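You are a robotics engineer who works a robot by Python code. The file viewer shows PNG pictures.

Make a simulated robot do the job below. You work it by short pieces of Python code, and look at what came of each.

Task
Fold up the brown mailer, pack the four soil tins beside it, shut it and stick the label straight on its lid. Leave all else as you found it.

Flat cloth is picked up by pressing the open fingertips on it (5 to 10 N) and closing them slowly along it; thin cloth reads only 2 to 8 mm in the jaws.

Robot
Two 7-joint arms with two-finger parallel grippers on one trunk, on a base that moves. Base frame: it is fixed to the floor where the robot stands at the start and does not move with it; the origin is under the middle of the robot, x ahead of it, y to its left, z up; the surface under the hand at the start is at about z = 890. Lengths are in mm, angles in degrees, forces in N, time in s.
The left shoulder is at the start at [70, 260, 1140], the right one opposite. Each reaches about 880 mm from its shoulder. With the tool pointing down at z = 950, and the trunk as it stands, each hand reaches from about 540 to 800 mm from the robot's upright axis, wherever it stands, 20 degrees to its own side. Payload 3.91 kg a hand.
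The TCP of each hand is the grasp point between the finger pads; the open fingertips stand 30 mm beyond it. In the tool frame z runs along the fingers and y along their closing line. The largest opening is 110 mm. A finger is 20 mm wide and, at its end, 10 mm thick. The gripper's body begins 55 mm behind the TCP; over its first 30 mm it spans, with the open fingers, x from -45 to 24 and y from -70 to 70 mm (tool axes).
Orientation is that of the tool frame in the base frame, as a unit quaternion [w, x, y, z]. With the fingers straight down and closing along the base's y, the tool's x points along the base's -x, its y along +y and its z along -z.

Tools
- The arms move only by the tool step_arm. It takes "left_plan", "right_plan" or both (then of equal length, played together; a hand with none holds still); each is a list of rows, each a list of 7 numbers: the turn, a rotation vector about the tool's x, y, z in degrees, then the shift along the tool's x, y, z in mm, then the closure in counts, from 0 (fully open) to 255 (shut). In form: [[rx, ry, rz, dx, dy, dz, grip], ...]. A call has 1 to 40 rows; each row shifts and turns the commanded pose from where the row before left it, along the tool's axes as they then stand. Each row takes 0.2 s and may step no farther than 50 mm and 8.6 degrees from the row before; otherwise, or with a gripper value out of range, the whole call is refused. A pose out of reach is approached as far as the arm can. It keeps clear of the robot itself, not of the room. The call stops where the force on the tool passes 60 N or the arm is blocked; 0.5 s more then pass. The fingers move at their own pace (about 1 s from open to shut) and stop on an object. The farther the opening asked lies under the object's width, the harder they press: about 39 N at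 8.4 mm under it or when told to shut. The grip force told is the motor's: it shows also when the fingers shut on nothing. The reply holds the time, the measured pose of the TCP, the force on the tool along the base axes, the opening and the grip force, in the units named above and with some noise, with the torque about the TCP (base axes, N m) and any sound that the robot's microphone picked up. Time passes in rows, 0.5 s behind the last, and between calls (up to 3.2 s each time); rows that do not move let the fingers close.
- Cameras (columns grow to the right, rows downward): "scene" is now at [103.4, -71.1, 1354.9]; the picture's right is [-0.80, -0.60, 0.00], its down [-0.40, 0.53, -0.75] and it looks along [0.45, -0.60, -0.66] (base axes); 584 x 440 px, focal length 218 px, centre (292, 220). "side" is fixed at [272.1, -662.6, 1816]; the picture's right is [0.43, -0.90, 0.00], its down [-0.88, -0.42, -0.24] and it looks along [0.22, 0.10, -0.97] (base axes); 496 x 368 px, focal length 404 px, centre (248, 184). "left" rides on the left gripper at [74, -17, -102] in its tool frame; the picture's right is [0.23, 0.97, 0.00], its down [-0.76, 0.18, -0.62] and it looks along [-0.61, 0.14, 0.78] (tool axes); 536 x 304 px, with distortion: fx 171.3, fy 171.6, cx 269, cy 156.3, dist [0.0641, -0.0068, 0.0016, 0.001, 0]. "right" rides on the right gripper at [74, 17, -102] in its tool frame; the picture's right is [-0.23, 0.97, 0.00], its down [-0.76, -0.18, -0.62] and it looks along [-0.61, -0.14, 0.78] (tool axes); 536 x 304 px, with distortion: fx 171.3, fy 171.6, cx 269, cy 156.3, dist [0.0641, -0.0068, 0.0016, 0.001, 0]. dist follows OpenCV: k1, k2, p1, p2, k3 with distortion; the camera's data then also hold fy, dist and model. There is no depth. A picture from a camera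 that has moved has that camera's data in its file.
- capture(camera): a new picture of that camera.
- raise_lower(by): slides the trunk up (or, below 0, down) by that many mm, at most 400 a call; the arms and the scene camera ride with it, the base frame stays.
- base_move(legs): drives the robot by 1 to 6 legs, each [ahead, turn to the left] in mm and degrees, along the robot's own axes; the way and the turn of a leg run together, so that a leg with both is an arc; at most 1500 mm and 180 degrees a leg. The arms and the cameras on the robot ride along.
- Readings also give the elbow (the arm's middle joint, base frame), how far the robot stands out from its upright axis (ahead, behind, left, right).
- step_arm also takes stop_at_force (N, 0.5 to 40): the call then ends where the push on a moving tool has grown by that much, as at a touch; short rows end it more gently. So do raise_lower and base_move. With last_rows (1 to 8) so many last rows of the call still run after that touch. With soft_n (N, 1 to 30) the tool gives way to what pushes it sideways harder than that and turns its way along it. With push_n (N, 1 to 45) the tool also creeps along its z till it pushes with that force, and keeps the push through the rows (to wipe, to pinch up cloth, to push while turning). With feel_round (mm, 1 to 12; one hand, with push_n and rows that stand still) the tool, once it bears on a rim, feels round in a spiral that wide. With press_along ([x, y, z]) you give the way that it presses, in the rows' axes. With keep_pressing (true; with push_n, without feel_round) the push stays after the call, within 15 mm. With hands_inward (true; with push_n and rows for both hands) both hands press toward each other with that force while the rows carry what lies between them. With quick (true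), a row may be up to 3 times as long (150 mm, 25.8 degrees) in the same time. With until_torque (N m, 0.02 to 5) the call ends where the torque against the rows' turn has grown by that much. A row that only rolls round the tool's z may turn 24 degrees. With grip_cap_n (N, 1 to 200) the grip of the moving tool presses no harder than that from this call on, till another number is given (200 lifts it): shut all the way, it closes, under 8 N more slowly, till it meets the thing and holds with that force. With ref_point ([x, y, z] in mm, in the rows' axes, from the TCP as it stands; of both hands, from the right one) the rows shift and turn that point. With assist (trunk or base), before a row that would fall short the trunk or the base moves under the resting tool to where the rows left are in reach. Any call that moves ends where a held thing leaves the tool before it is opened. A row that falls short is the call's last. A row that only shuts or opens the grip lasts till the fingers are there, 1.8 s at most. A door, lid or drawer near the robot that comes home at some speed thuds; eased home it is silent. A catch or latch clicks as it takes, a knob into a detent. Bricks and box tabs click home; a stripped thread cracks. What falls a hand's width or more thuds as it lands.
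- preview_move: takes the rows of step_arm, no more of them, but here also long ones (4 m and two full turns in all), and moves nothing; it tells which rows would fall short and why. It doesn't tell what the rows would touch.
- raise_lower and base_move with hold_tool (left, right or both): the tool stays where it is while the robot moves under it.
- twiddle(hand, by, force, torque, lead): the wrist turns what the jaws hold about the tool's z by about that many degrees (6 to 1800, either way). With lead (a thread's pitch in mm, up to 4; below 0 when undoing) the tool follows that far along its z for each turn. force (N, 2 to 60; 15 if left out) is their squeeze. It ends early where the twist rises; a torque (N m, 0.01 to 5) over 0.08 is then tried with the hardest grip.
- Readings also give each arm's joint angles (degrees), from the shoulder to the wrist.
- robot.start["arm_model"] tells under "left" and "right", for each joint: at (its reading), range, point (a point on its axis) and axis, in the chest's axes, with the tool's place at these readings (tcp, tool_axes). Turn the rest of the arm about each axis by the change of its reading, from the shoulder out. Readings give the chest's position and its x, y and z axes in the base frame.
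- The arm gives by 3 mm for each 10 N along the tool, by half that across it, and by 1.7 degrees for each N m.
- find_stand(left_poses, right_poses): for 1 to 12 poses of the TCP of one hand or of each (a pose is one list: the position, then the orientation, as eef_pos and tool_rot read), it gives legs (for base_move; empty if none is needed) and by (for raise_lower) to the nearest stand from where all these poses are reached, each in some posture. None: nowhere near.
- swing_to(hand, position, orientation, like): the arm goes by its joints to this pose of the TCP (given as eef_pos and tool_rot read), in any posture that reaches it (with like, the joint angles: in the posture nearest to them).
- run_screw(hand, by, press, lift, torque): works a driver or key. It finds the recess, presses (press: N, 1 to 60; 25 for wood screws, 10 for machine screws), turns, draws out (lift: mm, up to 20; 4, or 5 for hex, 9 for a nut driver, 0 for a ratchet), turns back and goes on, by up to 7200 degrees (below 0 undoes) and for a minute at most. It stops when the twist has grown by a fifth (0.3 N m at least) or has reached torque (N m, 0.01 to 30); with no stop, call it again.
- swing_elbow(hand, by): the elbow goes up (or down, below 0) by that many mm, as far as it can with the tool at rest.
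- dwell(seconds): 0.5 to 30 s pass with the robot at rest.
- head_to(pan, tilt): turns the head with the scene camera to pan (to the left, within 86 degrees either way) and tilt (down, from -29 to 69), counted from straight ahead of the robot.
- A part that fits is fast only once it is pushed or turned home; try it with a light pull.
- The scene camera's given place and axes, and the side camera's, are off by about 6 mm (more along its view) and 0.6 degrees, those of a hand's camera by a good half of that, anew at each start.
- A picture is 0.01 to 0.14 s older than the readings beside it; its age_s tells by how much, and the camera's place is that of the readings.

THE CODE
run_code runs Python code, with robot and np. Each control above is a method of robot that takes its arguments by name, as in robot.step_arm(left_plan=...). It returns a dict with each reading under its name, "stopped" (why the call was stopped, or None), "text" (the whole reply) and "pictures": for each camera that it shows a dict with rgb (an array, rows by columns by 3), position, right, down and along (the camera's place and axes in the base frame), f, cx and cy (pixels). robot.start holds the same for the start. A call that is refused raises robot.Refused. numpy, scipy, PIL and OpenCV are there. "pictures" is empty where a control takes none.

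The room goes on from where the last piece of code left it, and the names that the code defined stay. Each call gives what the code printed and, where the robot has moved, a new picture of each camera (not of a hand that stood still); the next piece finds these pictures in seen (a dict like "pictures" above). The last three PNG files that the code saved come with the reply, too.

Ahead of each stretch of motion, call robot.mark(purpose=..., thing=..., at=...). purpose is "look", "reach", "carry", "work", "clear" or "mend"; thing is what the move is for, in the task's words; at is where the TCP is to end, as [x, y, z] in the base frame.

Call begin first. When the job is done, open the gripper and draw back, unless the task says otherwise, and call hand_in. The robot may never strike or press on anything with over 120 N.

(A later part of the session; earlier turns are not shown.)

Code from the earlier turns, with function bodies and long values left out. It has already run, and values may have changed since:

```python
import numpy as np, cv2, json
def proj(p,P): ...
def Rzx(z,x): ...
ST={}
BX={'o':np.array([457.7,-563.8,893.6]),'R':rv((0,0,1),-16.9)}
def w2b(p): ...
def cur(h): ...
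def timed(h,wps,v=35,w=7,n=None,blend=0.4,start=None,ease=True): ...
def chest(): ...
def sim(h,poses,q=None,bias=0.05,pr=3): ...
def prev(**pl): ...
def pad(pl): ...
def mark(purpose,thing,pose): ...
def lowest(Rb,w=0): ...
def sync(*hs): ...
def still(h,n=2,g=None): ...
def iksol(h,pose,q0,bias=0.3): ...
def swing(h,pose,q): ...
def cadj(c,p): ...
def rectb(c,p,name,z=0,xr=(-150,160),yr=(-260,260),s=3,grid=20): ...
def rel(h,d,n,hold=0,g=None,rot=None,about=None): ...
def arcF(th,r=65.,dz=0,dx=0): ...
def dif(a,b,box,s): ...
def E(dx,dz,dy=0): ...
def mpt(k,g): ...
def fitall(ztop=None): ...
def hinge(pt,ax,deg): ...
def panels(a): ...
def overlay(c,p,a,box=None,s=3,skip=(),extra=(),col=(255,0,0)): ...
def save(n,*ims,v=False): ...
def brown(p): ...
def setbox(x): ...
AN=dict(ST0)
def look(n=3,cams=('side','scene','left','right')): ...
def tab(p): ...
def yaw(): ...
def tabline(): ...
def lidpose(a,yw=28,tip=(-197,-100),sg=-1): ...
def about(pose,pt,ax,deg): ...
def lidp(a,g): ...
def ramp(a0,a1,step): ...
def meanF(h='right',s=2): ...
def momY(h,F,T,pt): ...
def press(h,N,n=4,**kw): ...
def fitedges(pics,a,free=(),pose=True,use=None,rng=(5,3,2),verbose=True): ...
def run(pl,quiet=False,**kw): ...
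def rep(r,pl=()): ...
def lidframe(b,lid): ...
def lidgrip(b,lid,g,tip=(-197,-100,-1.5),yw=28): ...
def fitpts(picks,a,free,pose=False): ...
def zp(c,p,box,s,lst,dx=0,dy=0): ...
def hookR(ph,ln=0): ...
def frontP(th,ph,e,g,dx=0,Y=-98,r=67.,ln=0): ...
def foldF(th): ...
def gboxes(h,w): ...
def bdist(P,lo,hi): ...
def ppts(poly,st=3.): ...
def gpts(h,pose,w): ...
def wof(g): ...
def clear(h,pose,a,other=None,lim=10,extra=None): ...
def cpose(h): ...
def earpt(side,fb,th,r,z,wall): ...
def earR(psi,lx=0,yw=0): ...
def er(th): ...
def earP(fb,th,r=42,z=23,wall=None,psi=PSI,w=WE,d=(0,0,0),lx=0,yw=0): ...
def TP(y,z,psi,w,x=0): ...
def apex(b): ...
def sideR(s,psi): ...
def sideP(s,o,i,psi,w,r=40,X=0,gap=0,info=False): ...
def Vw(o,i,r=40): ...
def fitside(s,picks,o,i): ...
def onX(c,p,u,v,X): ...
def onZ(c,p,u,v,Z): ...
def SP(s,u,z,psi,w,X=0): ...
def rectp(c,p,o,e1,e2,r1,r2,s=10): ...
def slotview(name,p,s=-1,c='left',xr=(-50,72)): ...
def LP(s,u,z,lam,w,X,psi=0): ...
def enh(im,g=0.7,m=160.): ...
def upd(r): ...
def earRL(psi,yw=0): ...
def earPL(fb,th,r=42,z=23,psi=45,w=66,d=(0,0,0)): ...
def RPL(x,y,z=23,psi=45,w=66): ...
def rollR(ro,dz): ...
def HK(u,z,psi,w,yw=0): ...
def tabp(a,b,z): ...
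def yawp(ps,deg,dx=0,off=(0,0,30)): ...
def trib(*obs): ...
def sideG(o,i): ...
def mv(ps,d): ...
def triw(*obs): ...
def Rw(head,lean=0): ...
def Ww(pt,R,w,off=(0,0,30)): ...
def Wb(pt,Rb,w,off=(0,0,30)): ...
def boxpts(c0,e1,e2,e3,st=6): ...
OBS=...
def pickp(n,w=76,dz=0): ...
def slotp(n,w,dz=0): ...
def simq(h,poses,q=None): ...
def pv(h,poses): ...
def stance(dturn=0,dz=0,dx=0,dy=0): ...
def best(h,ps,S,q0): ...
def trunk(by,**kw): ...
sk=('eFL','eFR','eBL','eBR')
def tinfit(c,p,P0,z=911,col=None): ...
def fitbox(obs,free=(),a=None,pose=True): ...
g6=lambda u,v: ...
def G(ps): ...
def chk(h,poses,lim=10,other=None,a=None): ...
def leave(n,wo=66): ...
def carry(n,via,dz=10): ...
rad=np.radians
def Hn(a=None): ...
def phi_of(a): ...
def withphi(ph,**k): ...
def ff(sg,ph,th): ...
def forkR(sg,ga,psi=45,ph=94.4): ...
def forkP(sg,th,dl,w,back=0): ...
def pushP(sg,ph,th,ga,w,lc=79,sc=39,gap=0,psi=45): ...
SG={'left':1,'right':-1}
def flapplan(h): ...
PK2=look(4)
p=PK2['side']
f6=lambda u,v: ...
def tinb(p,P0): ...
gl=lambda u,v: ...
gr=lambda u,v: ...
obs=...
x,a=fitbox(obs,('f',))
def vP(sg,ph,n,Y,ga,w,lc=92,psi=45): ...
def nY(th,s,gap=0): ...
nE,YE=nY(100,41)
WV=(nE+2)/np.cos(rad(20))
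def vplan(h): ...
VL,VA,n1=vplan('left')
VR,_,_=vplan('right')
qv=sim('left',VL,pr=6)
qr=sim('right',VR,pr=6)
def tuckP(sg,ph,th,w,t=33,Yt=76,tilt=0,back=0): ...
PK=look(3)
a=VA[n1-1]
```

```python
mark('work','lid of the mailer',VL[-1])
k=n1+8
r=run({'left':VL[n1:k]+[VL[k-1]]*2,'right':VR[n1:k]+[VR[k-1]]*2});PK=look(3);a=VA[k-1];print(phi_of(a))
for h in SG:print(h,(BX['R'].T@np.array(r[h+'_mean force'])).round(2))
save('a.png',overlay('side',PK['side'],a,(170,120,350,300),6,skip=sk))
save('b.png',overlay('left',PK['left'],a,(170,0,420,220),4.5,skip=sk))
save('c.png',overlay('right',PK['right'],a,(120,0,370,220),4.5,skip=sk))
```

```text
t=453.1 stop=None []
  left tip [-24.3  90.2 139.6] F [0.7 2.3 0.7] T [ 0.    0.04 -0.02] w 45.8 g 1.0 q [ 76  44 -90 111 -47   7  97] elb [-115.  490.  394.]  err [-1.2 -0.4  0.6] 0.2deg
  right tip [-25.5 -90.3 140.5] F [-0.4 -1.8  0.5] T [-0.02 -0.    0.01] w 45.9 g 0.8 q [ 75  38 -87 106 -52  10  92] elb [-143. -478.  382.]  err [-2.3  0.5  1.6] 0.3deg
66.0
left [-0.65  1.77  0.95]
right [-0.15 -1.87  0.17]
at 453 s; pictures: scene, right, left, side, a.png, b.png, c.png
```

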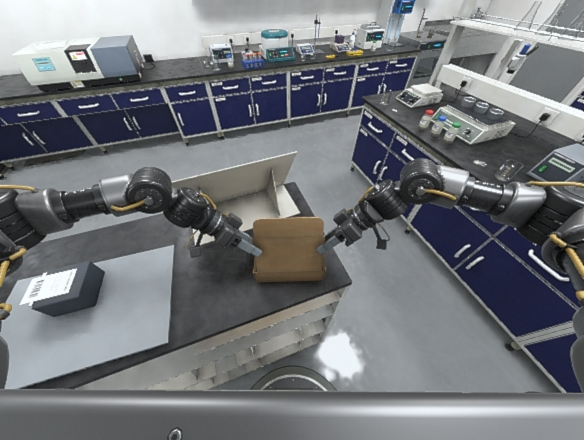

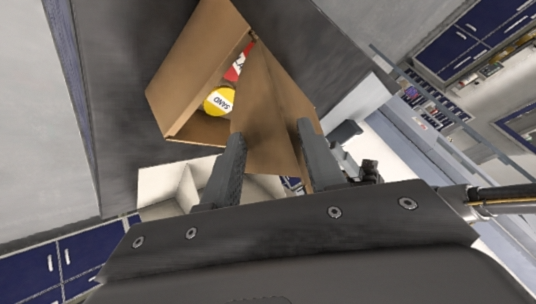

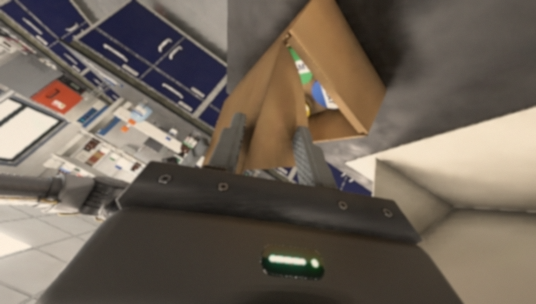

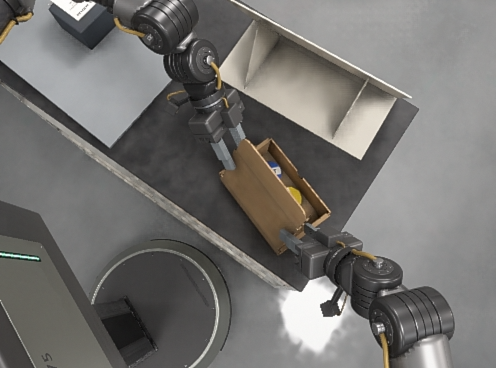

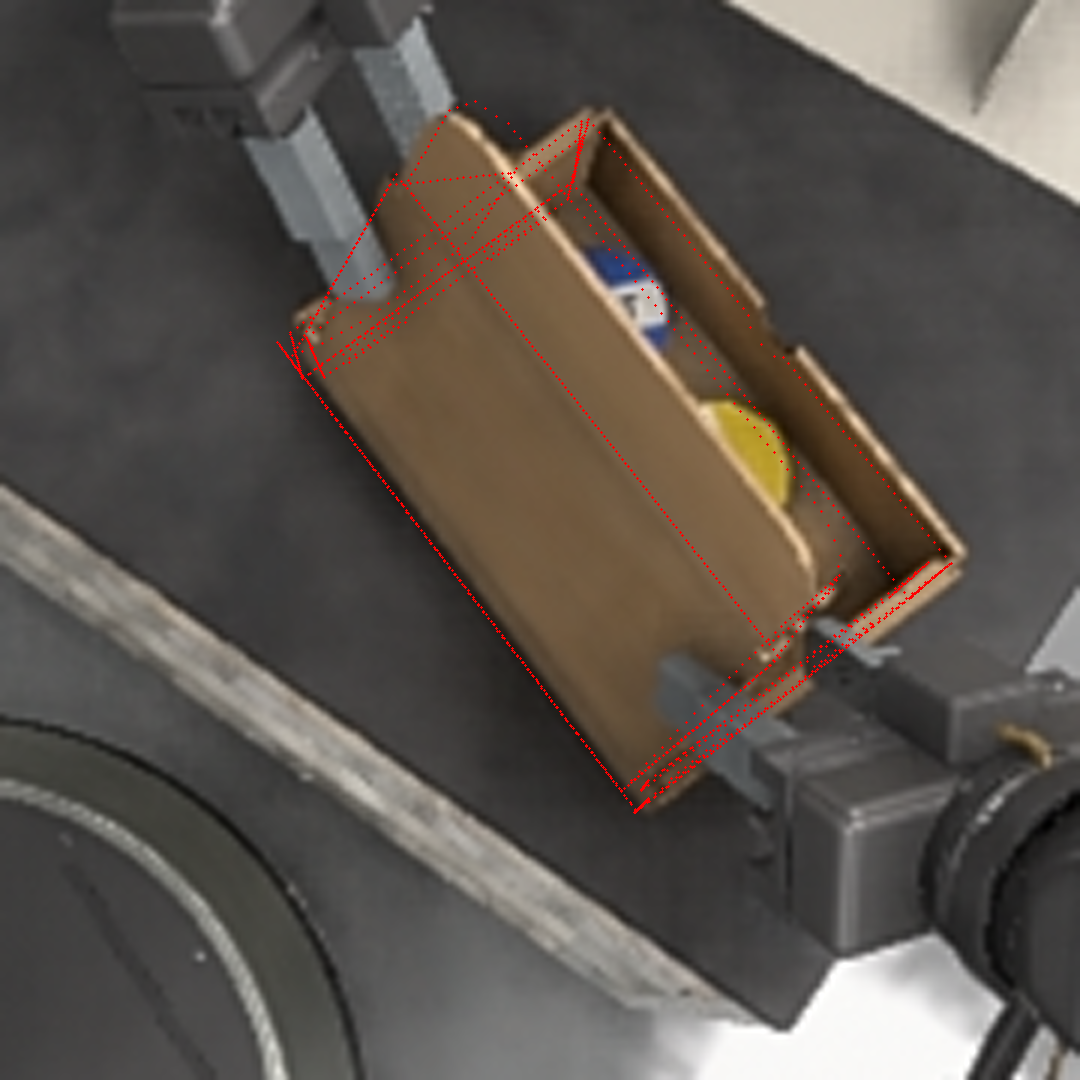

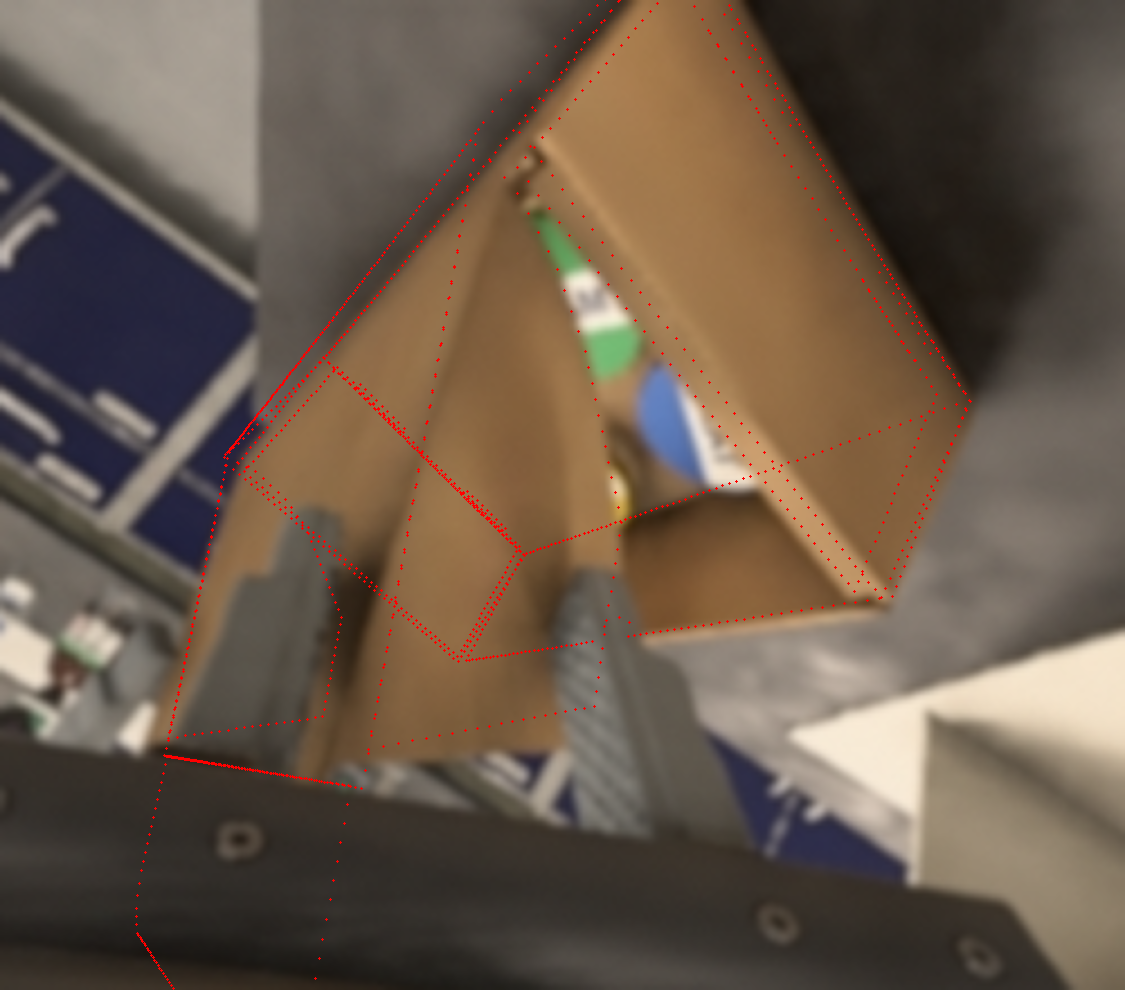

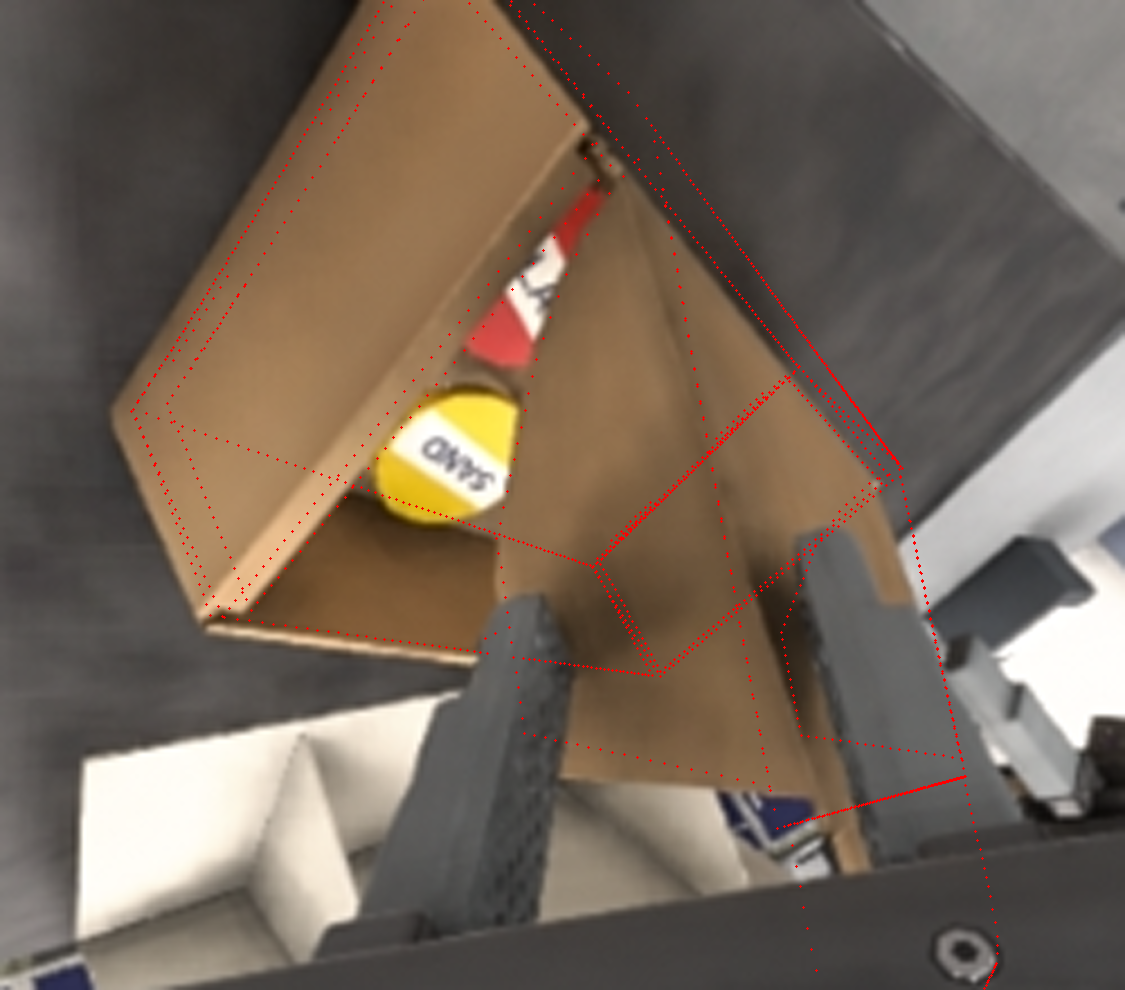

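```python
p=PK['side'];f6=lambda u,v:('side',p,170+u/6,120+v/6)
gl=lambda u,v:('left',PK['left'],170+u/4.5,v/4.5);gr=lambda u,v:('right',PK['right'],120+u/4.5,v/4.5)
obs=[f6(592,107)+((67.7,110.5,69),),f6(962,574)+((67.7,-110.5,69),),f6(296,317)+((-67.7,110.5,69),),f6(607,113)+(lambda P:P['f'][1]+[1.5,0,0],),f6(965,552)+(lambda P:P['f'][7]+[1.5,0,0],),
 gl(540,130)+((-67.7,110.5,69),),gl(893,592)+((67.7,110.5,69),),gl(972,402)+((67.7,110.5,-1),),gr(588,128)+((-67.7,-110.5,69),),gr(196,612)+((67.7,-110.5,69),),gr(111,412)+((67.7,-110.5,-1),)]
x,a=fitbox(obs,('f',))
setbox(x);AN.update(a);AN['b']=89.5
a=withphi(72.5,dL=100,dR=100)
save('a.png',overlay('side',PK['side'],a,(170,120,350,300),6,skip=sk))
save('b.png',overlay('left',PK['left'],a,(170,0,420,220),4.5,skip=sk))
save('c.png',overlay('right',PK['right'],a,(120,0,370,220),4.5,skip=sk))
def lidco(h,ph,front=True):
    p,R=cur(h);sg=SG[h];o,u,d,m=ff(sg,ph,90);Rb=BX['R'].T@R;yf=np.sign(Rb[:,1]@d)*(1 if front else -1)
    c=w2b(p+R@[-8,yf*ST[h+'_gripper_width']/2,29])-Hn();return np.array([c@u,c@d,c[1]]).round(1)
for h in SG:print(h,lidco(h,72.5),lidco(h,72.5,False))
```

```text
pose [ 467.08 -633.05  -27.12] was [ 465.35 -631.26  -26.99] {'f': 83.9} res [-1.7  0.7 -0.4  0.4 -1.   0.7 -0.3 -0.4  0.3  0.4  0.9 -0.7  2.1  1.6
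  4.1 -0.2 -1.6 -3.2 -0.7  0.9 -1.8 -1.3]
left [84.1 41.8 94.3] [89.2 -0.9 78.5]
right [ 84.8  40.9 -92.6] [ 89.7  -2.  -77.1]
at 453 s; pictures: a.png, b.png, c.png
```

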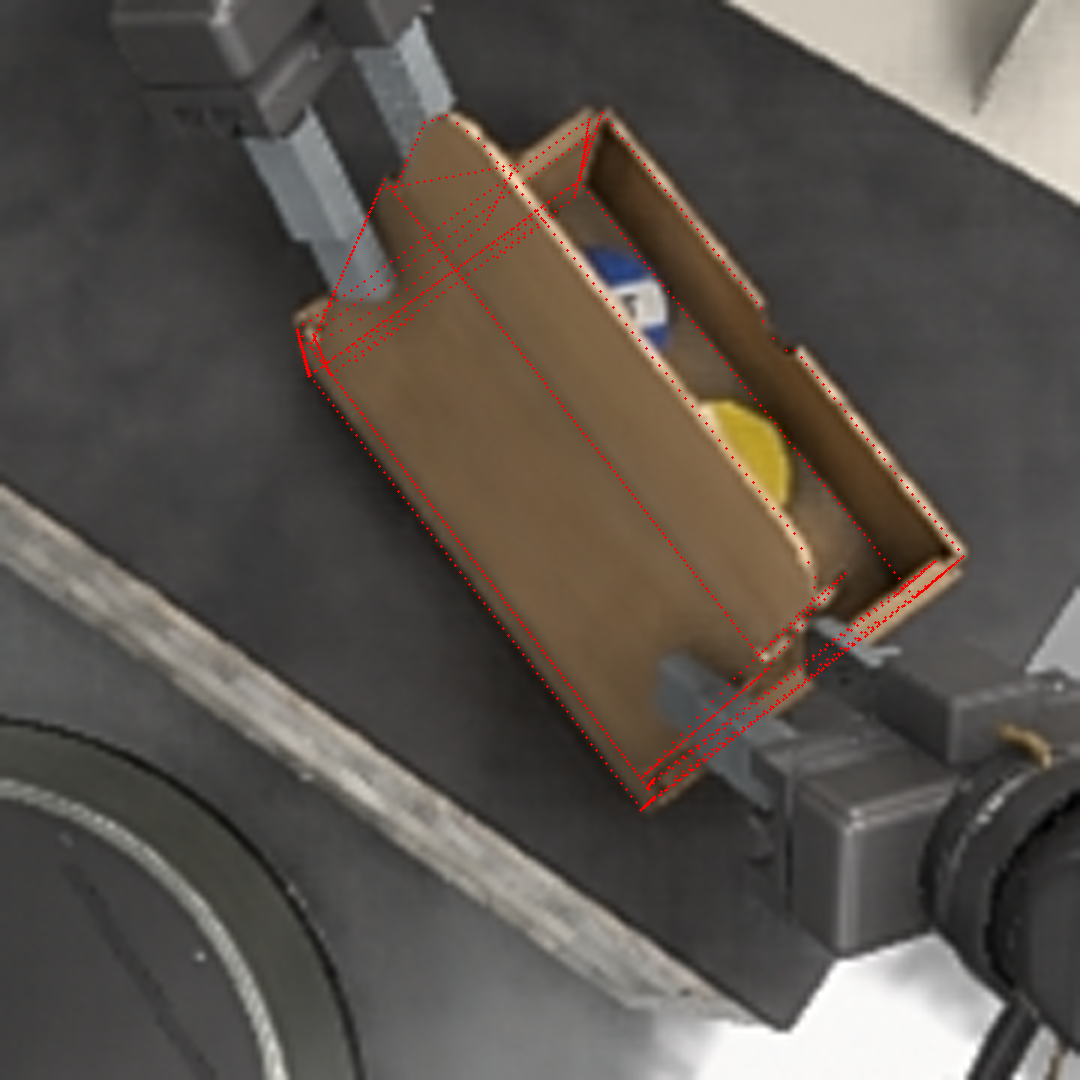

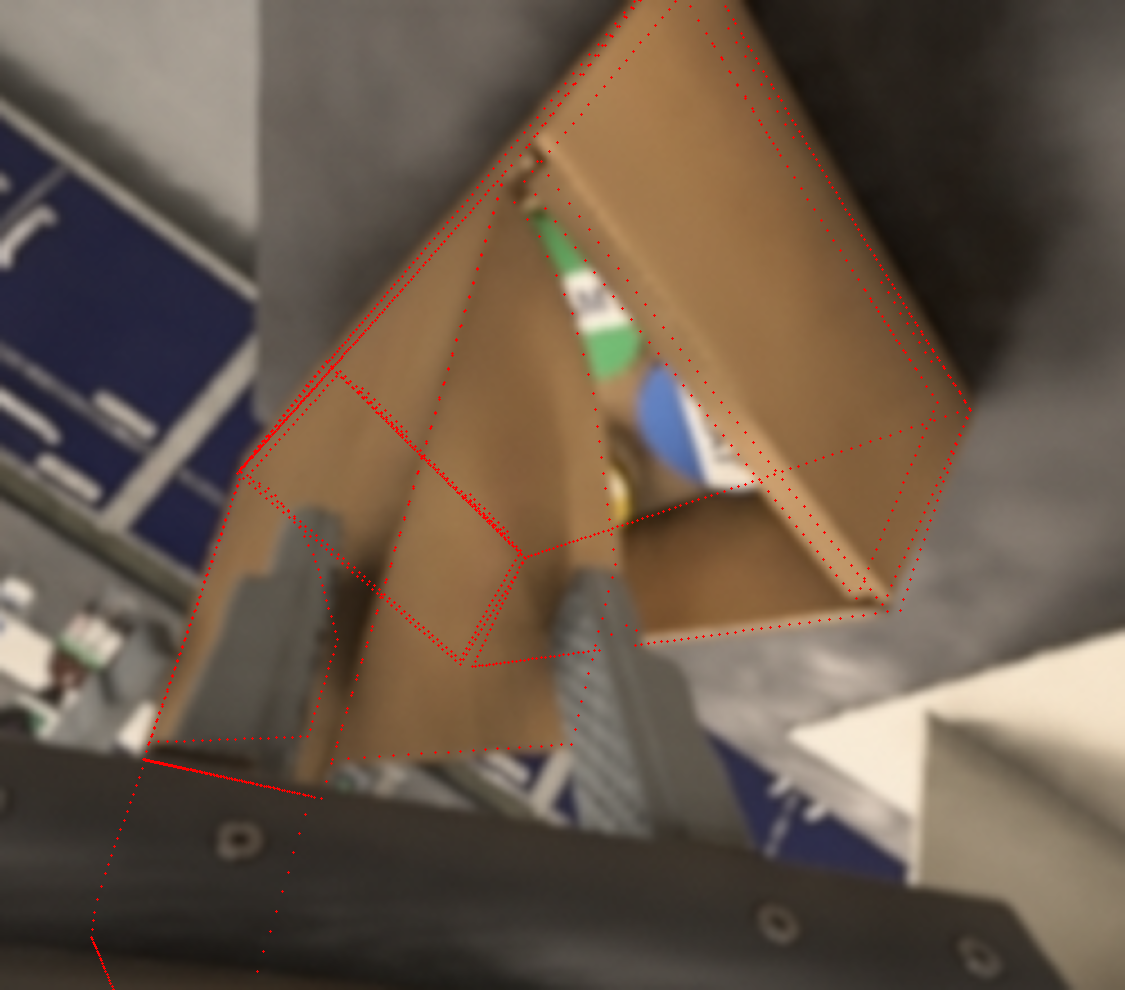

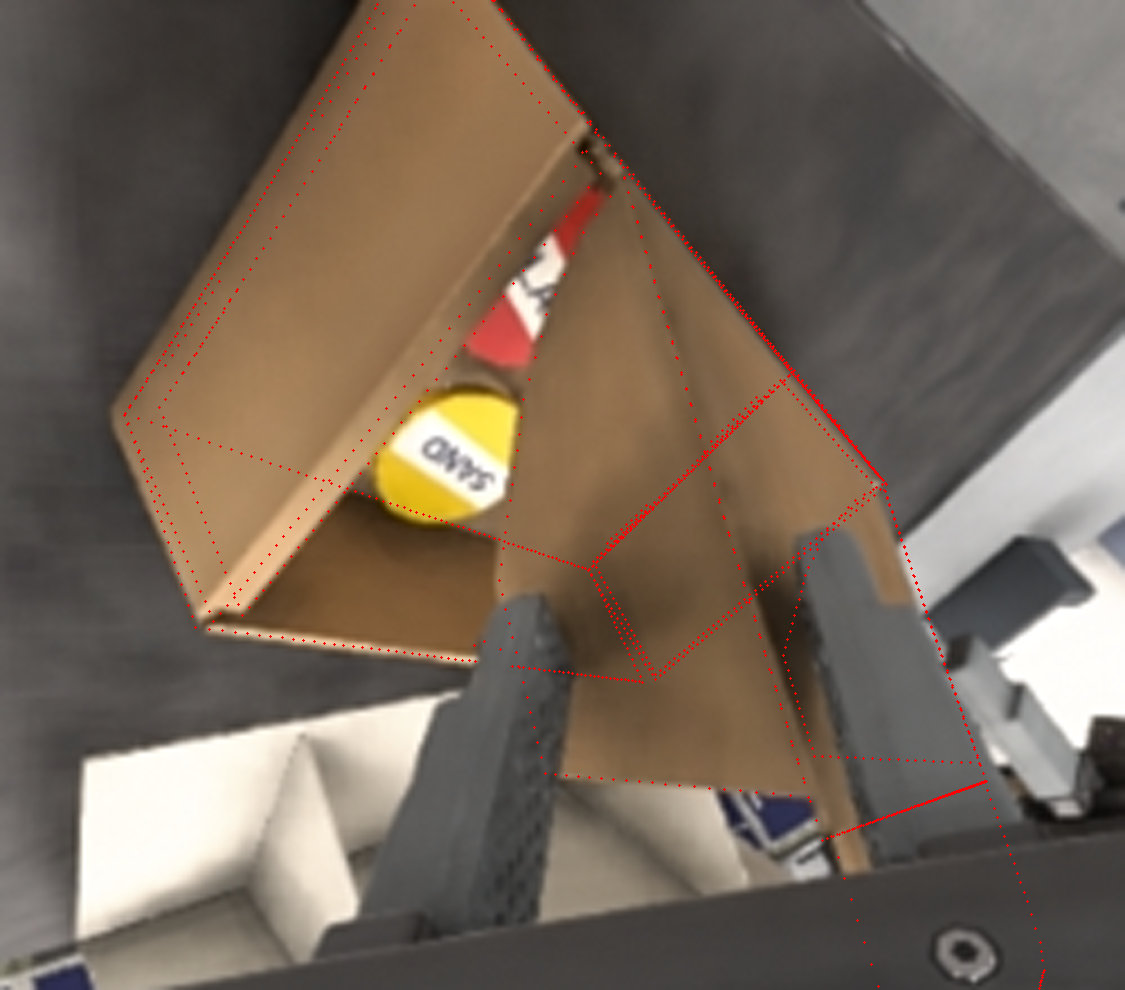

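```python
def sw(h):
    sg=SG[h];p0=cpose(h);p1=vP(sg,66,nE,YE,-20,WV,87)
    F=[(p0[0]*(1-f)+p1[0]*f,p1[1],p1[2]) for f in(0.2,0.55,1.0)]
    return F+[vP(sg,ph,nE,YE,-20,WV,87+(66-ph)/12) for ph in(62,58,54,50,46,43,42,42,42)]
SL,SR=sw('left'),sw('right');a=withphi(42,dL=100,dR=100)
print(clear('left',SL[-1],a,SR[-1],15,OBS))
mark('work','lid of the mailer',SL[-1])
r=run({'left':SL,'right':SR});PK=look(3)
for h in SG:print(h,(BX['R'].T@np.array(r[h+'_mean force'])).round(2))
save('a.png',overlay('side',PK['side'],a,(170,120,350,300),6,skip=sk))
save('b.png',overlay('left',PK['left'],a,(170,0,420,220),4.5,skip=sk))
save('c.png',overlay('right',PK['right'],a,(120,0,370,220),4.5,skip=sk))
```

```text
['lid/f- 2', 'oL/f+ 15', 'dL/f+ 2']
t=455.6 stop=None []
  left tip [  5.4  90.7 110.5] F [-0.8  1.1  3.1] T [-0.05  0.08 -0.02] w 45.9 g 2.0 q [ 77  32 -95  81 -56  37  95] elb [-81. 427. 387.]  err [0.6 0.  0. ] 0.4deg
  right tip [  3.1 -90.3 112.2] F [ 0.3 -2.   0.3] T [-0.04 -0.02 -0.04] w 45.8 g 0.2 q [ 77  25 -94  73 -62  39  88] elb [ -99. -399.  383.]  err [-1.8  0.5  1.8] 0.3deg
left [-0.85  0.85  3.01]
right [ 0.29 -1.44 -0.48]
at 456 s; pictures: scene, right, left, side, a.png, b.png, c.png
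```

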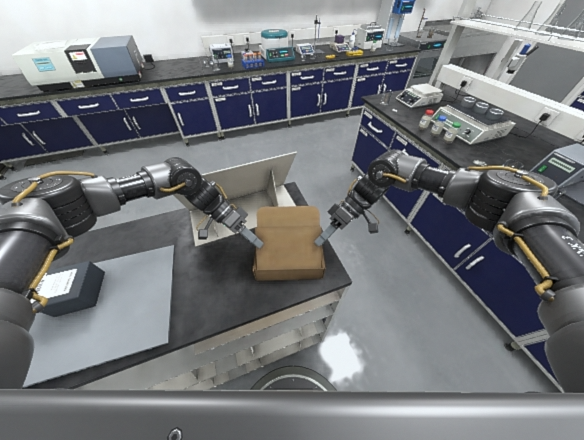

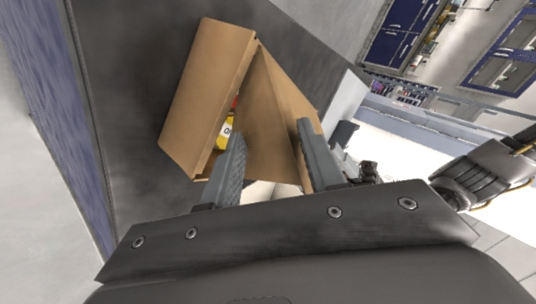

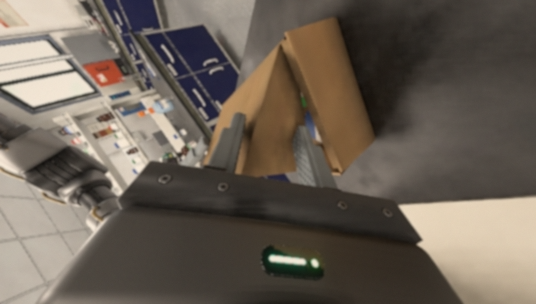

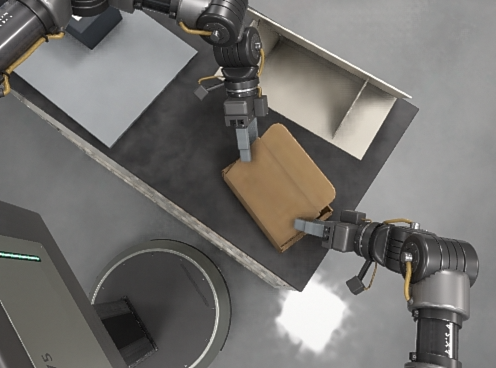

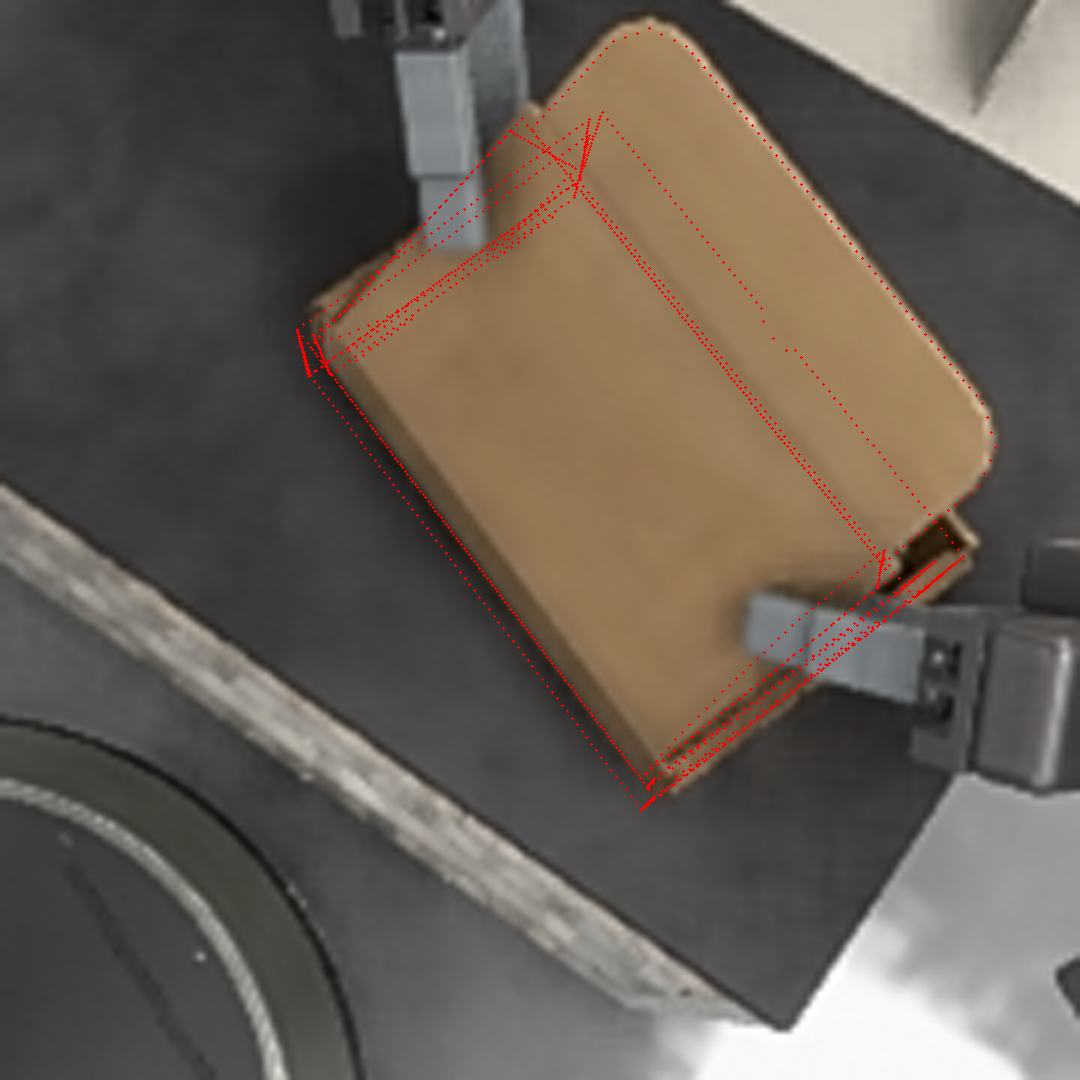

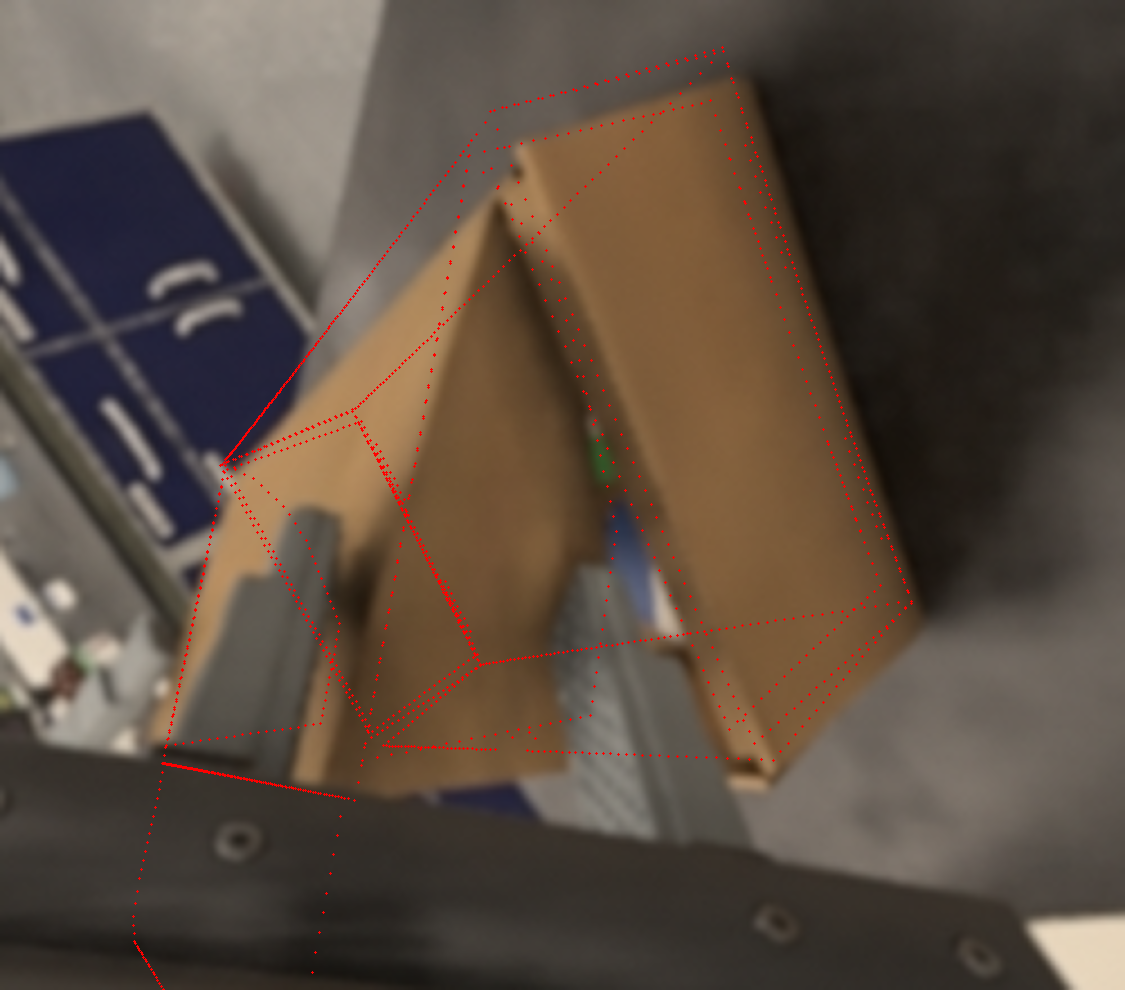

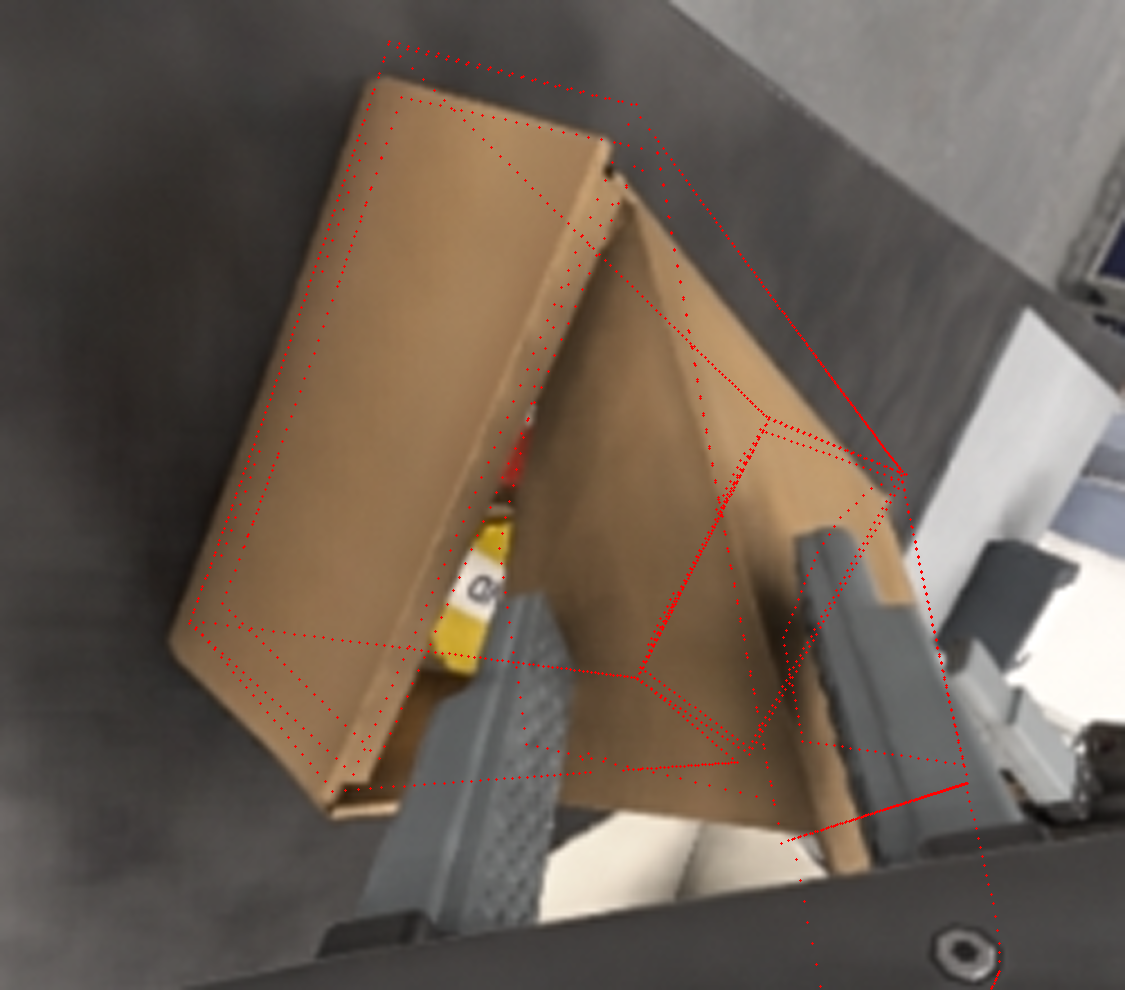

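```python
p=PK['side']
obs=[f6(312,305)+((-67.7,110.5,69),),f6(677,795)+((-67.7,-110.5,69),),f6(972,562)+((67.7,-110.5,69),),f6(978,540)+(lambda P:P['f'][7]+[1.5,0,0],),
 gl(516,143)+((-67.7,110.5,69),),gl(748,76)+((-67.7,110.5,-1),),gl(780,775)+((67.7,110.5,69),),gl(925,622)+((67.7,110.5,-1),),
 gr(608,138)+((-67.7,-110.5,69),),gr(372,75)+((-67.7,-110.5,-1),),gr(322,803)+((67.7,-110.5,69),),gr(168,642)+((67.7,-110.5,-1),),
 f6(530,101)+(lambda P:P['lid'][1]+[-1,0,1],),f6(897,568)+(lambda P:P['lid'][2]+[-1,0,1],)]
x,a=fitbox(obs,('f','lid'),withphi(47))
setbox(x);AN['f']=a['f'];ph=phi_of(a);print(ph)
a=withphi(ph,dL=100,dR=100)
save('a.png',overlay('side',PK['side'],a,(170,120,350,300),6,skip=sk))
save('b.png',overlay('left',PK['left'],a,(220,0,400,200),5.5,skip=sk))
save('c.png',overlay('right',PK['right'],a,(150,0,330,200),5.5,skip=sk))
for h in SG:print(h,lidco(h,ph),lidco(h,ph,False))
```

```text
pose [ 474.06 -636.3   -27.34] was [ 467.08 -633.05  -27.12] {'f': 84.7, 'lid': 45.9} res [-0.8  0.4  0.1 -0.3  0.5  0.3  0.5  0.6  2.9 -1.   2.1 -1.5  1.8 -0.4
  3.9  1.1 -1.6 -1.1 -3.  -2.6 -0.7 -0.1 -2.2  0.7 -0.   1.   0.5  0.2]
44.6
left [81.6 39.6 93.6] [83.7 -3.5 78. ]
right [ 81.8  37.2 -93.6] [ 83.6  -5.9 -78.2]
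at 456 s; pictures: a.png, b.png, c.png
```

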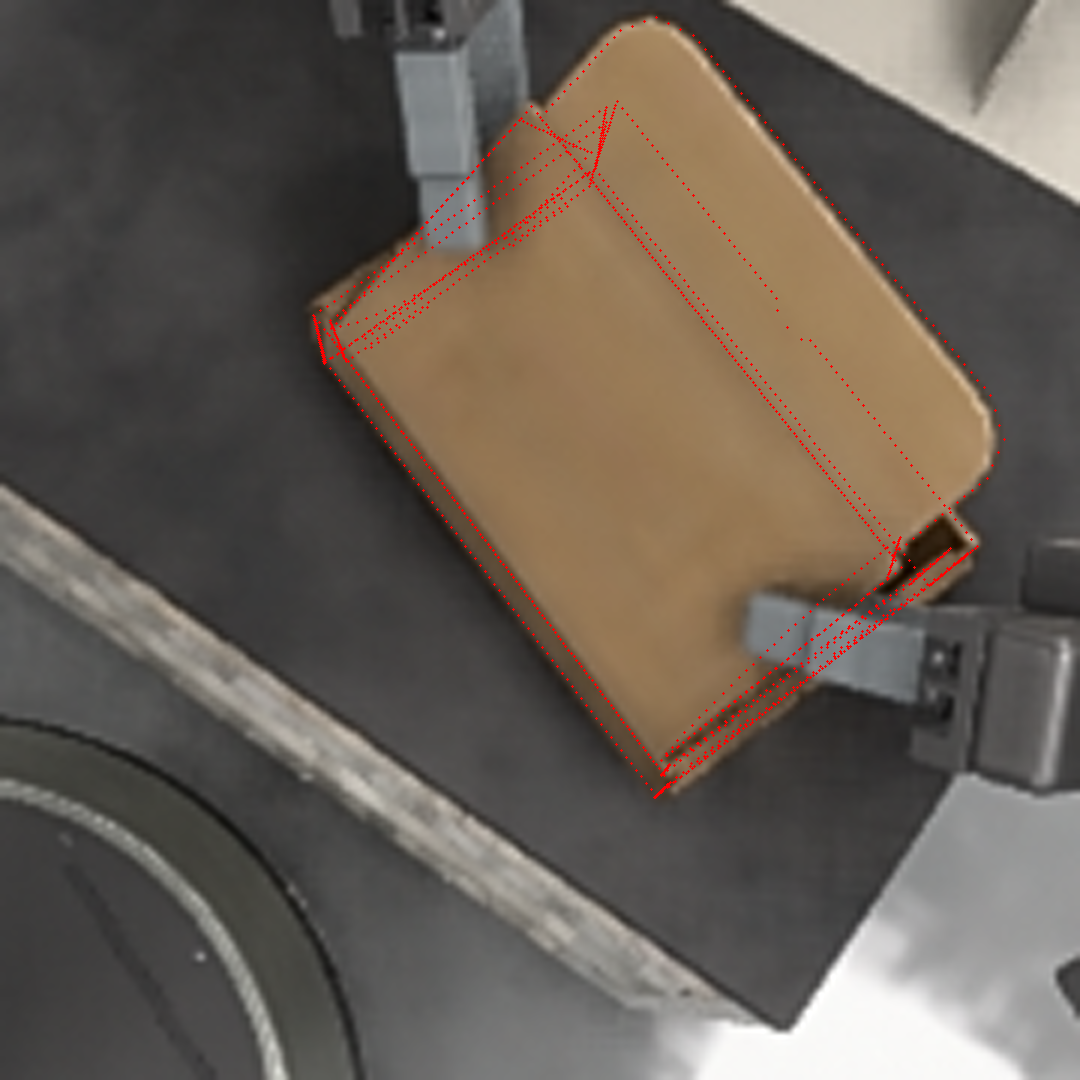

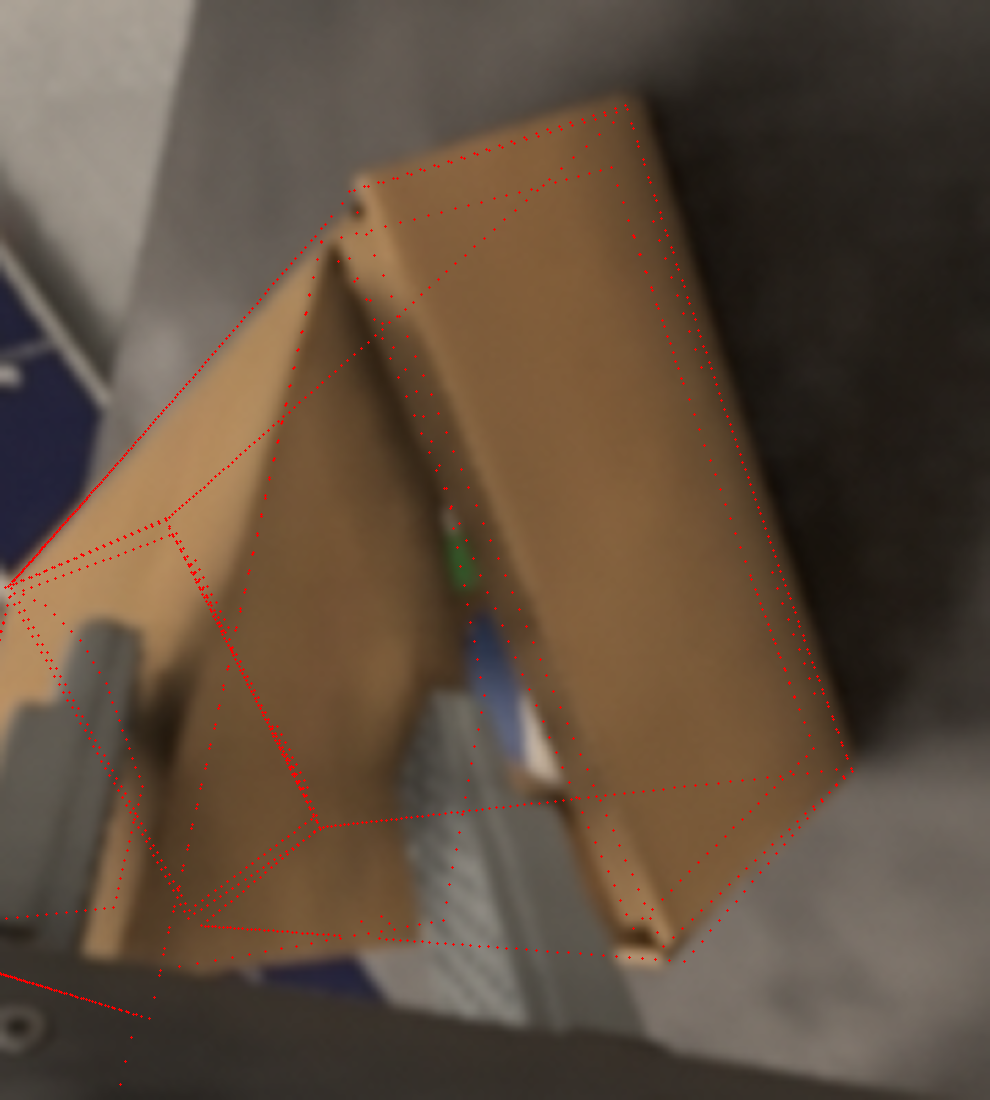

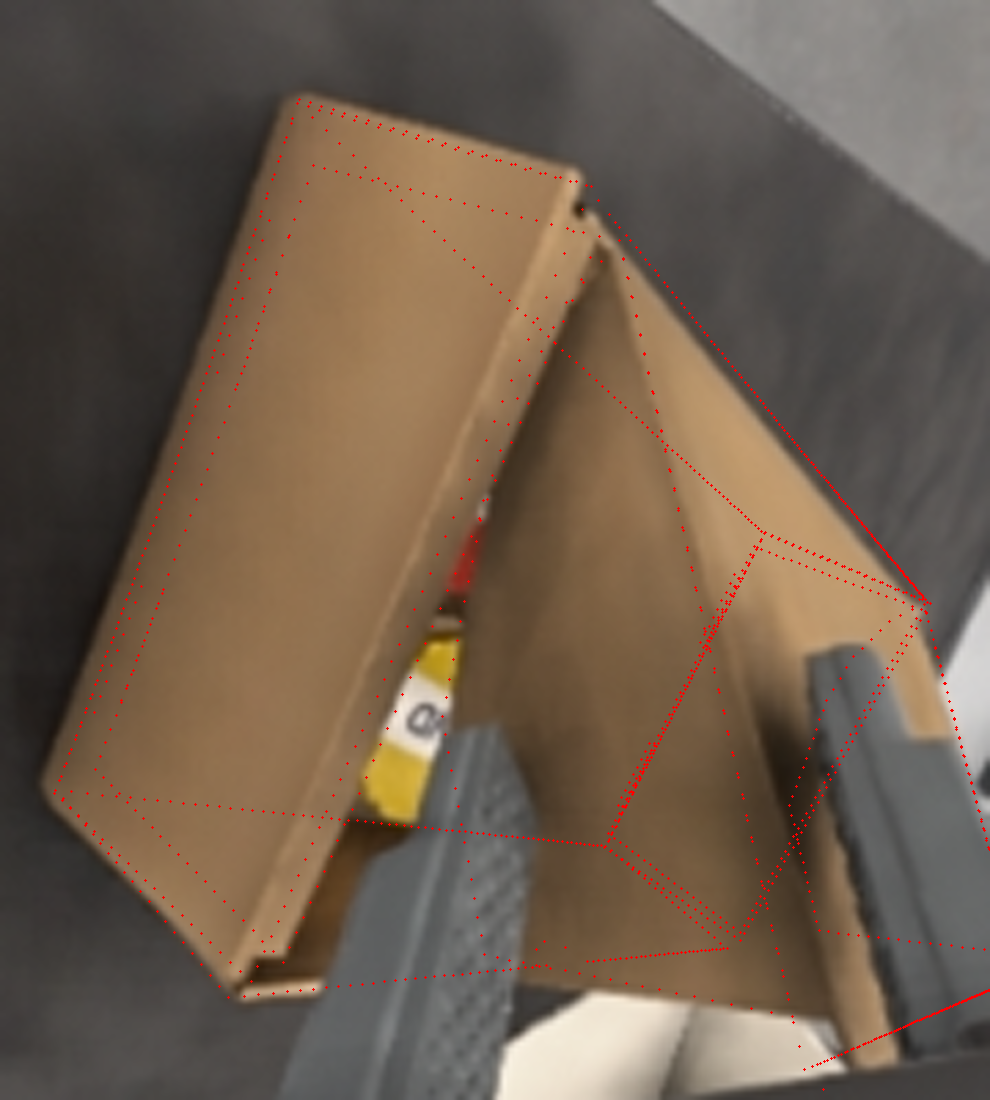

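```python
AN['b']=90
def sw2(h):
    sg=SG[h];p0=cpose(h)
    w=[vP(sg,41,nE,YE,-20,WV,86),vP(sg,37,nE,YE+1,-20,WV,92),vP(sg,36.5,nE,YE+8,-20,WV,94),vP(sg,39.5,nE,YE+13,-20,WV,95)]
    F=timed(h,w,n=10,blend=0.3);return F+F[-1:]*3
SL,SR=sw2('left'),sw2('right')
for l in SL[:10]:print(w2b(l[0]+30*l[1][:,2]).round(1),clear('left',l,withphi(37,dL=90,dR=90),None,12,OBS))
mark('work','lid of the mailer',SL[-1])
r=run({'left':SL,'right':SR});PK=look(3)
for h in SG:print(h,(BX['R'].T@np.array(r[h+'_mean force'])).round(2))
a=withphi(38,dL=90,dR=90)
save('a.png',overlay('side',PK['side'],a,(170,110,360,300),6,skip=sk))
save('b.png',overlay('left',PK['left'],a,(220,0,400,200),5.5,skip=sk))
save('c.png',overlay('right',PK['right'],a,(150,0,330,200),5.5,skip=sk))
```

```text
[ -1.5  90.4 109.7] ['dL/f+ -4']
[  2.   90.6 108.1] ['lid/f- 9', 'dL/f+ -3']
[  5.6  90.9 106.8] ['lid/f- 6', 'oL/f+ 11', 'dL/f+ -2']
[  7.8  91.2 106.4] ['lid/f- 4', 'oL/f+ 10', 'dL/f+ -2']
[ 10.   91.6 105.9] ['lid/f- 3', 'oL/f+ 10', 'iL/f+ 11', 'dL/f+ -2']
[ 12.2  94.7 105.9] ['lid/f- 2', 'oL/f+ 11', 'dL/f+ -1']
[ 13.   99.7 107.2] ['lid/f- 2', 'dL/f+ 4']
[ 12.5 101.7 109.1] ['lid/f- 4', 'dL/f+ 5']
[ 12.1 103.1 110.4] ['lid/f- 5', 'dL/f+ 6']
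[ 12.  103.7 111. ] ['lid/f- 5', 'dL/f+ 7']
t=458.3 stop=None []
  left tip [ 11.7 102.8 109.2] F [-1.1  0.3 -0.1] T [-0.02 -0.01 -0.02] w 45.9 g 0.3 q [ 78  30 -98  73 -58  43  91] elb [-84. 413. 393.]  err [-0.  -0.9 -1.9] 0.6deg
  right tip [   9.6 -103.3  113.3] F [-0.6  0.   1.1] T [0.04 0.03 0.01] w 45.8 g 0.3 q [ 79  22 -98  65 -65  46  84] elb [ -98. -383.  390.]  err [-2.3  0.5  2.3] 0.4deg
left [-0.45 -0.7   0.58]
right [-0.6  -0.23  0.48]
at 458 s; pictures: scene, right, left, side, a.png, b.png, c.png
```

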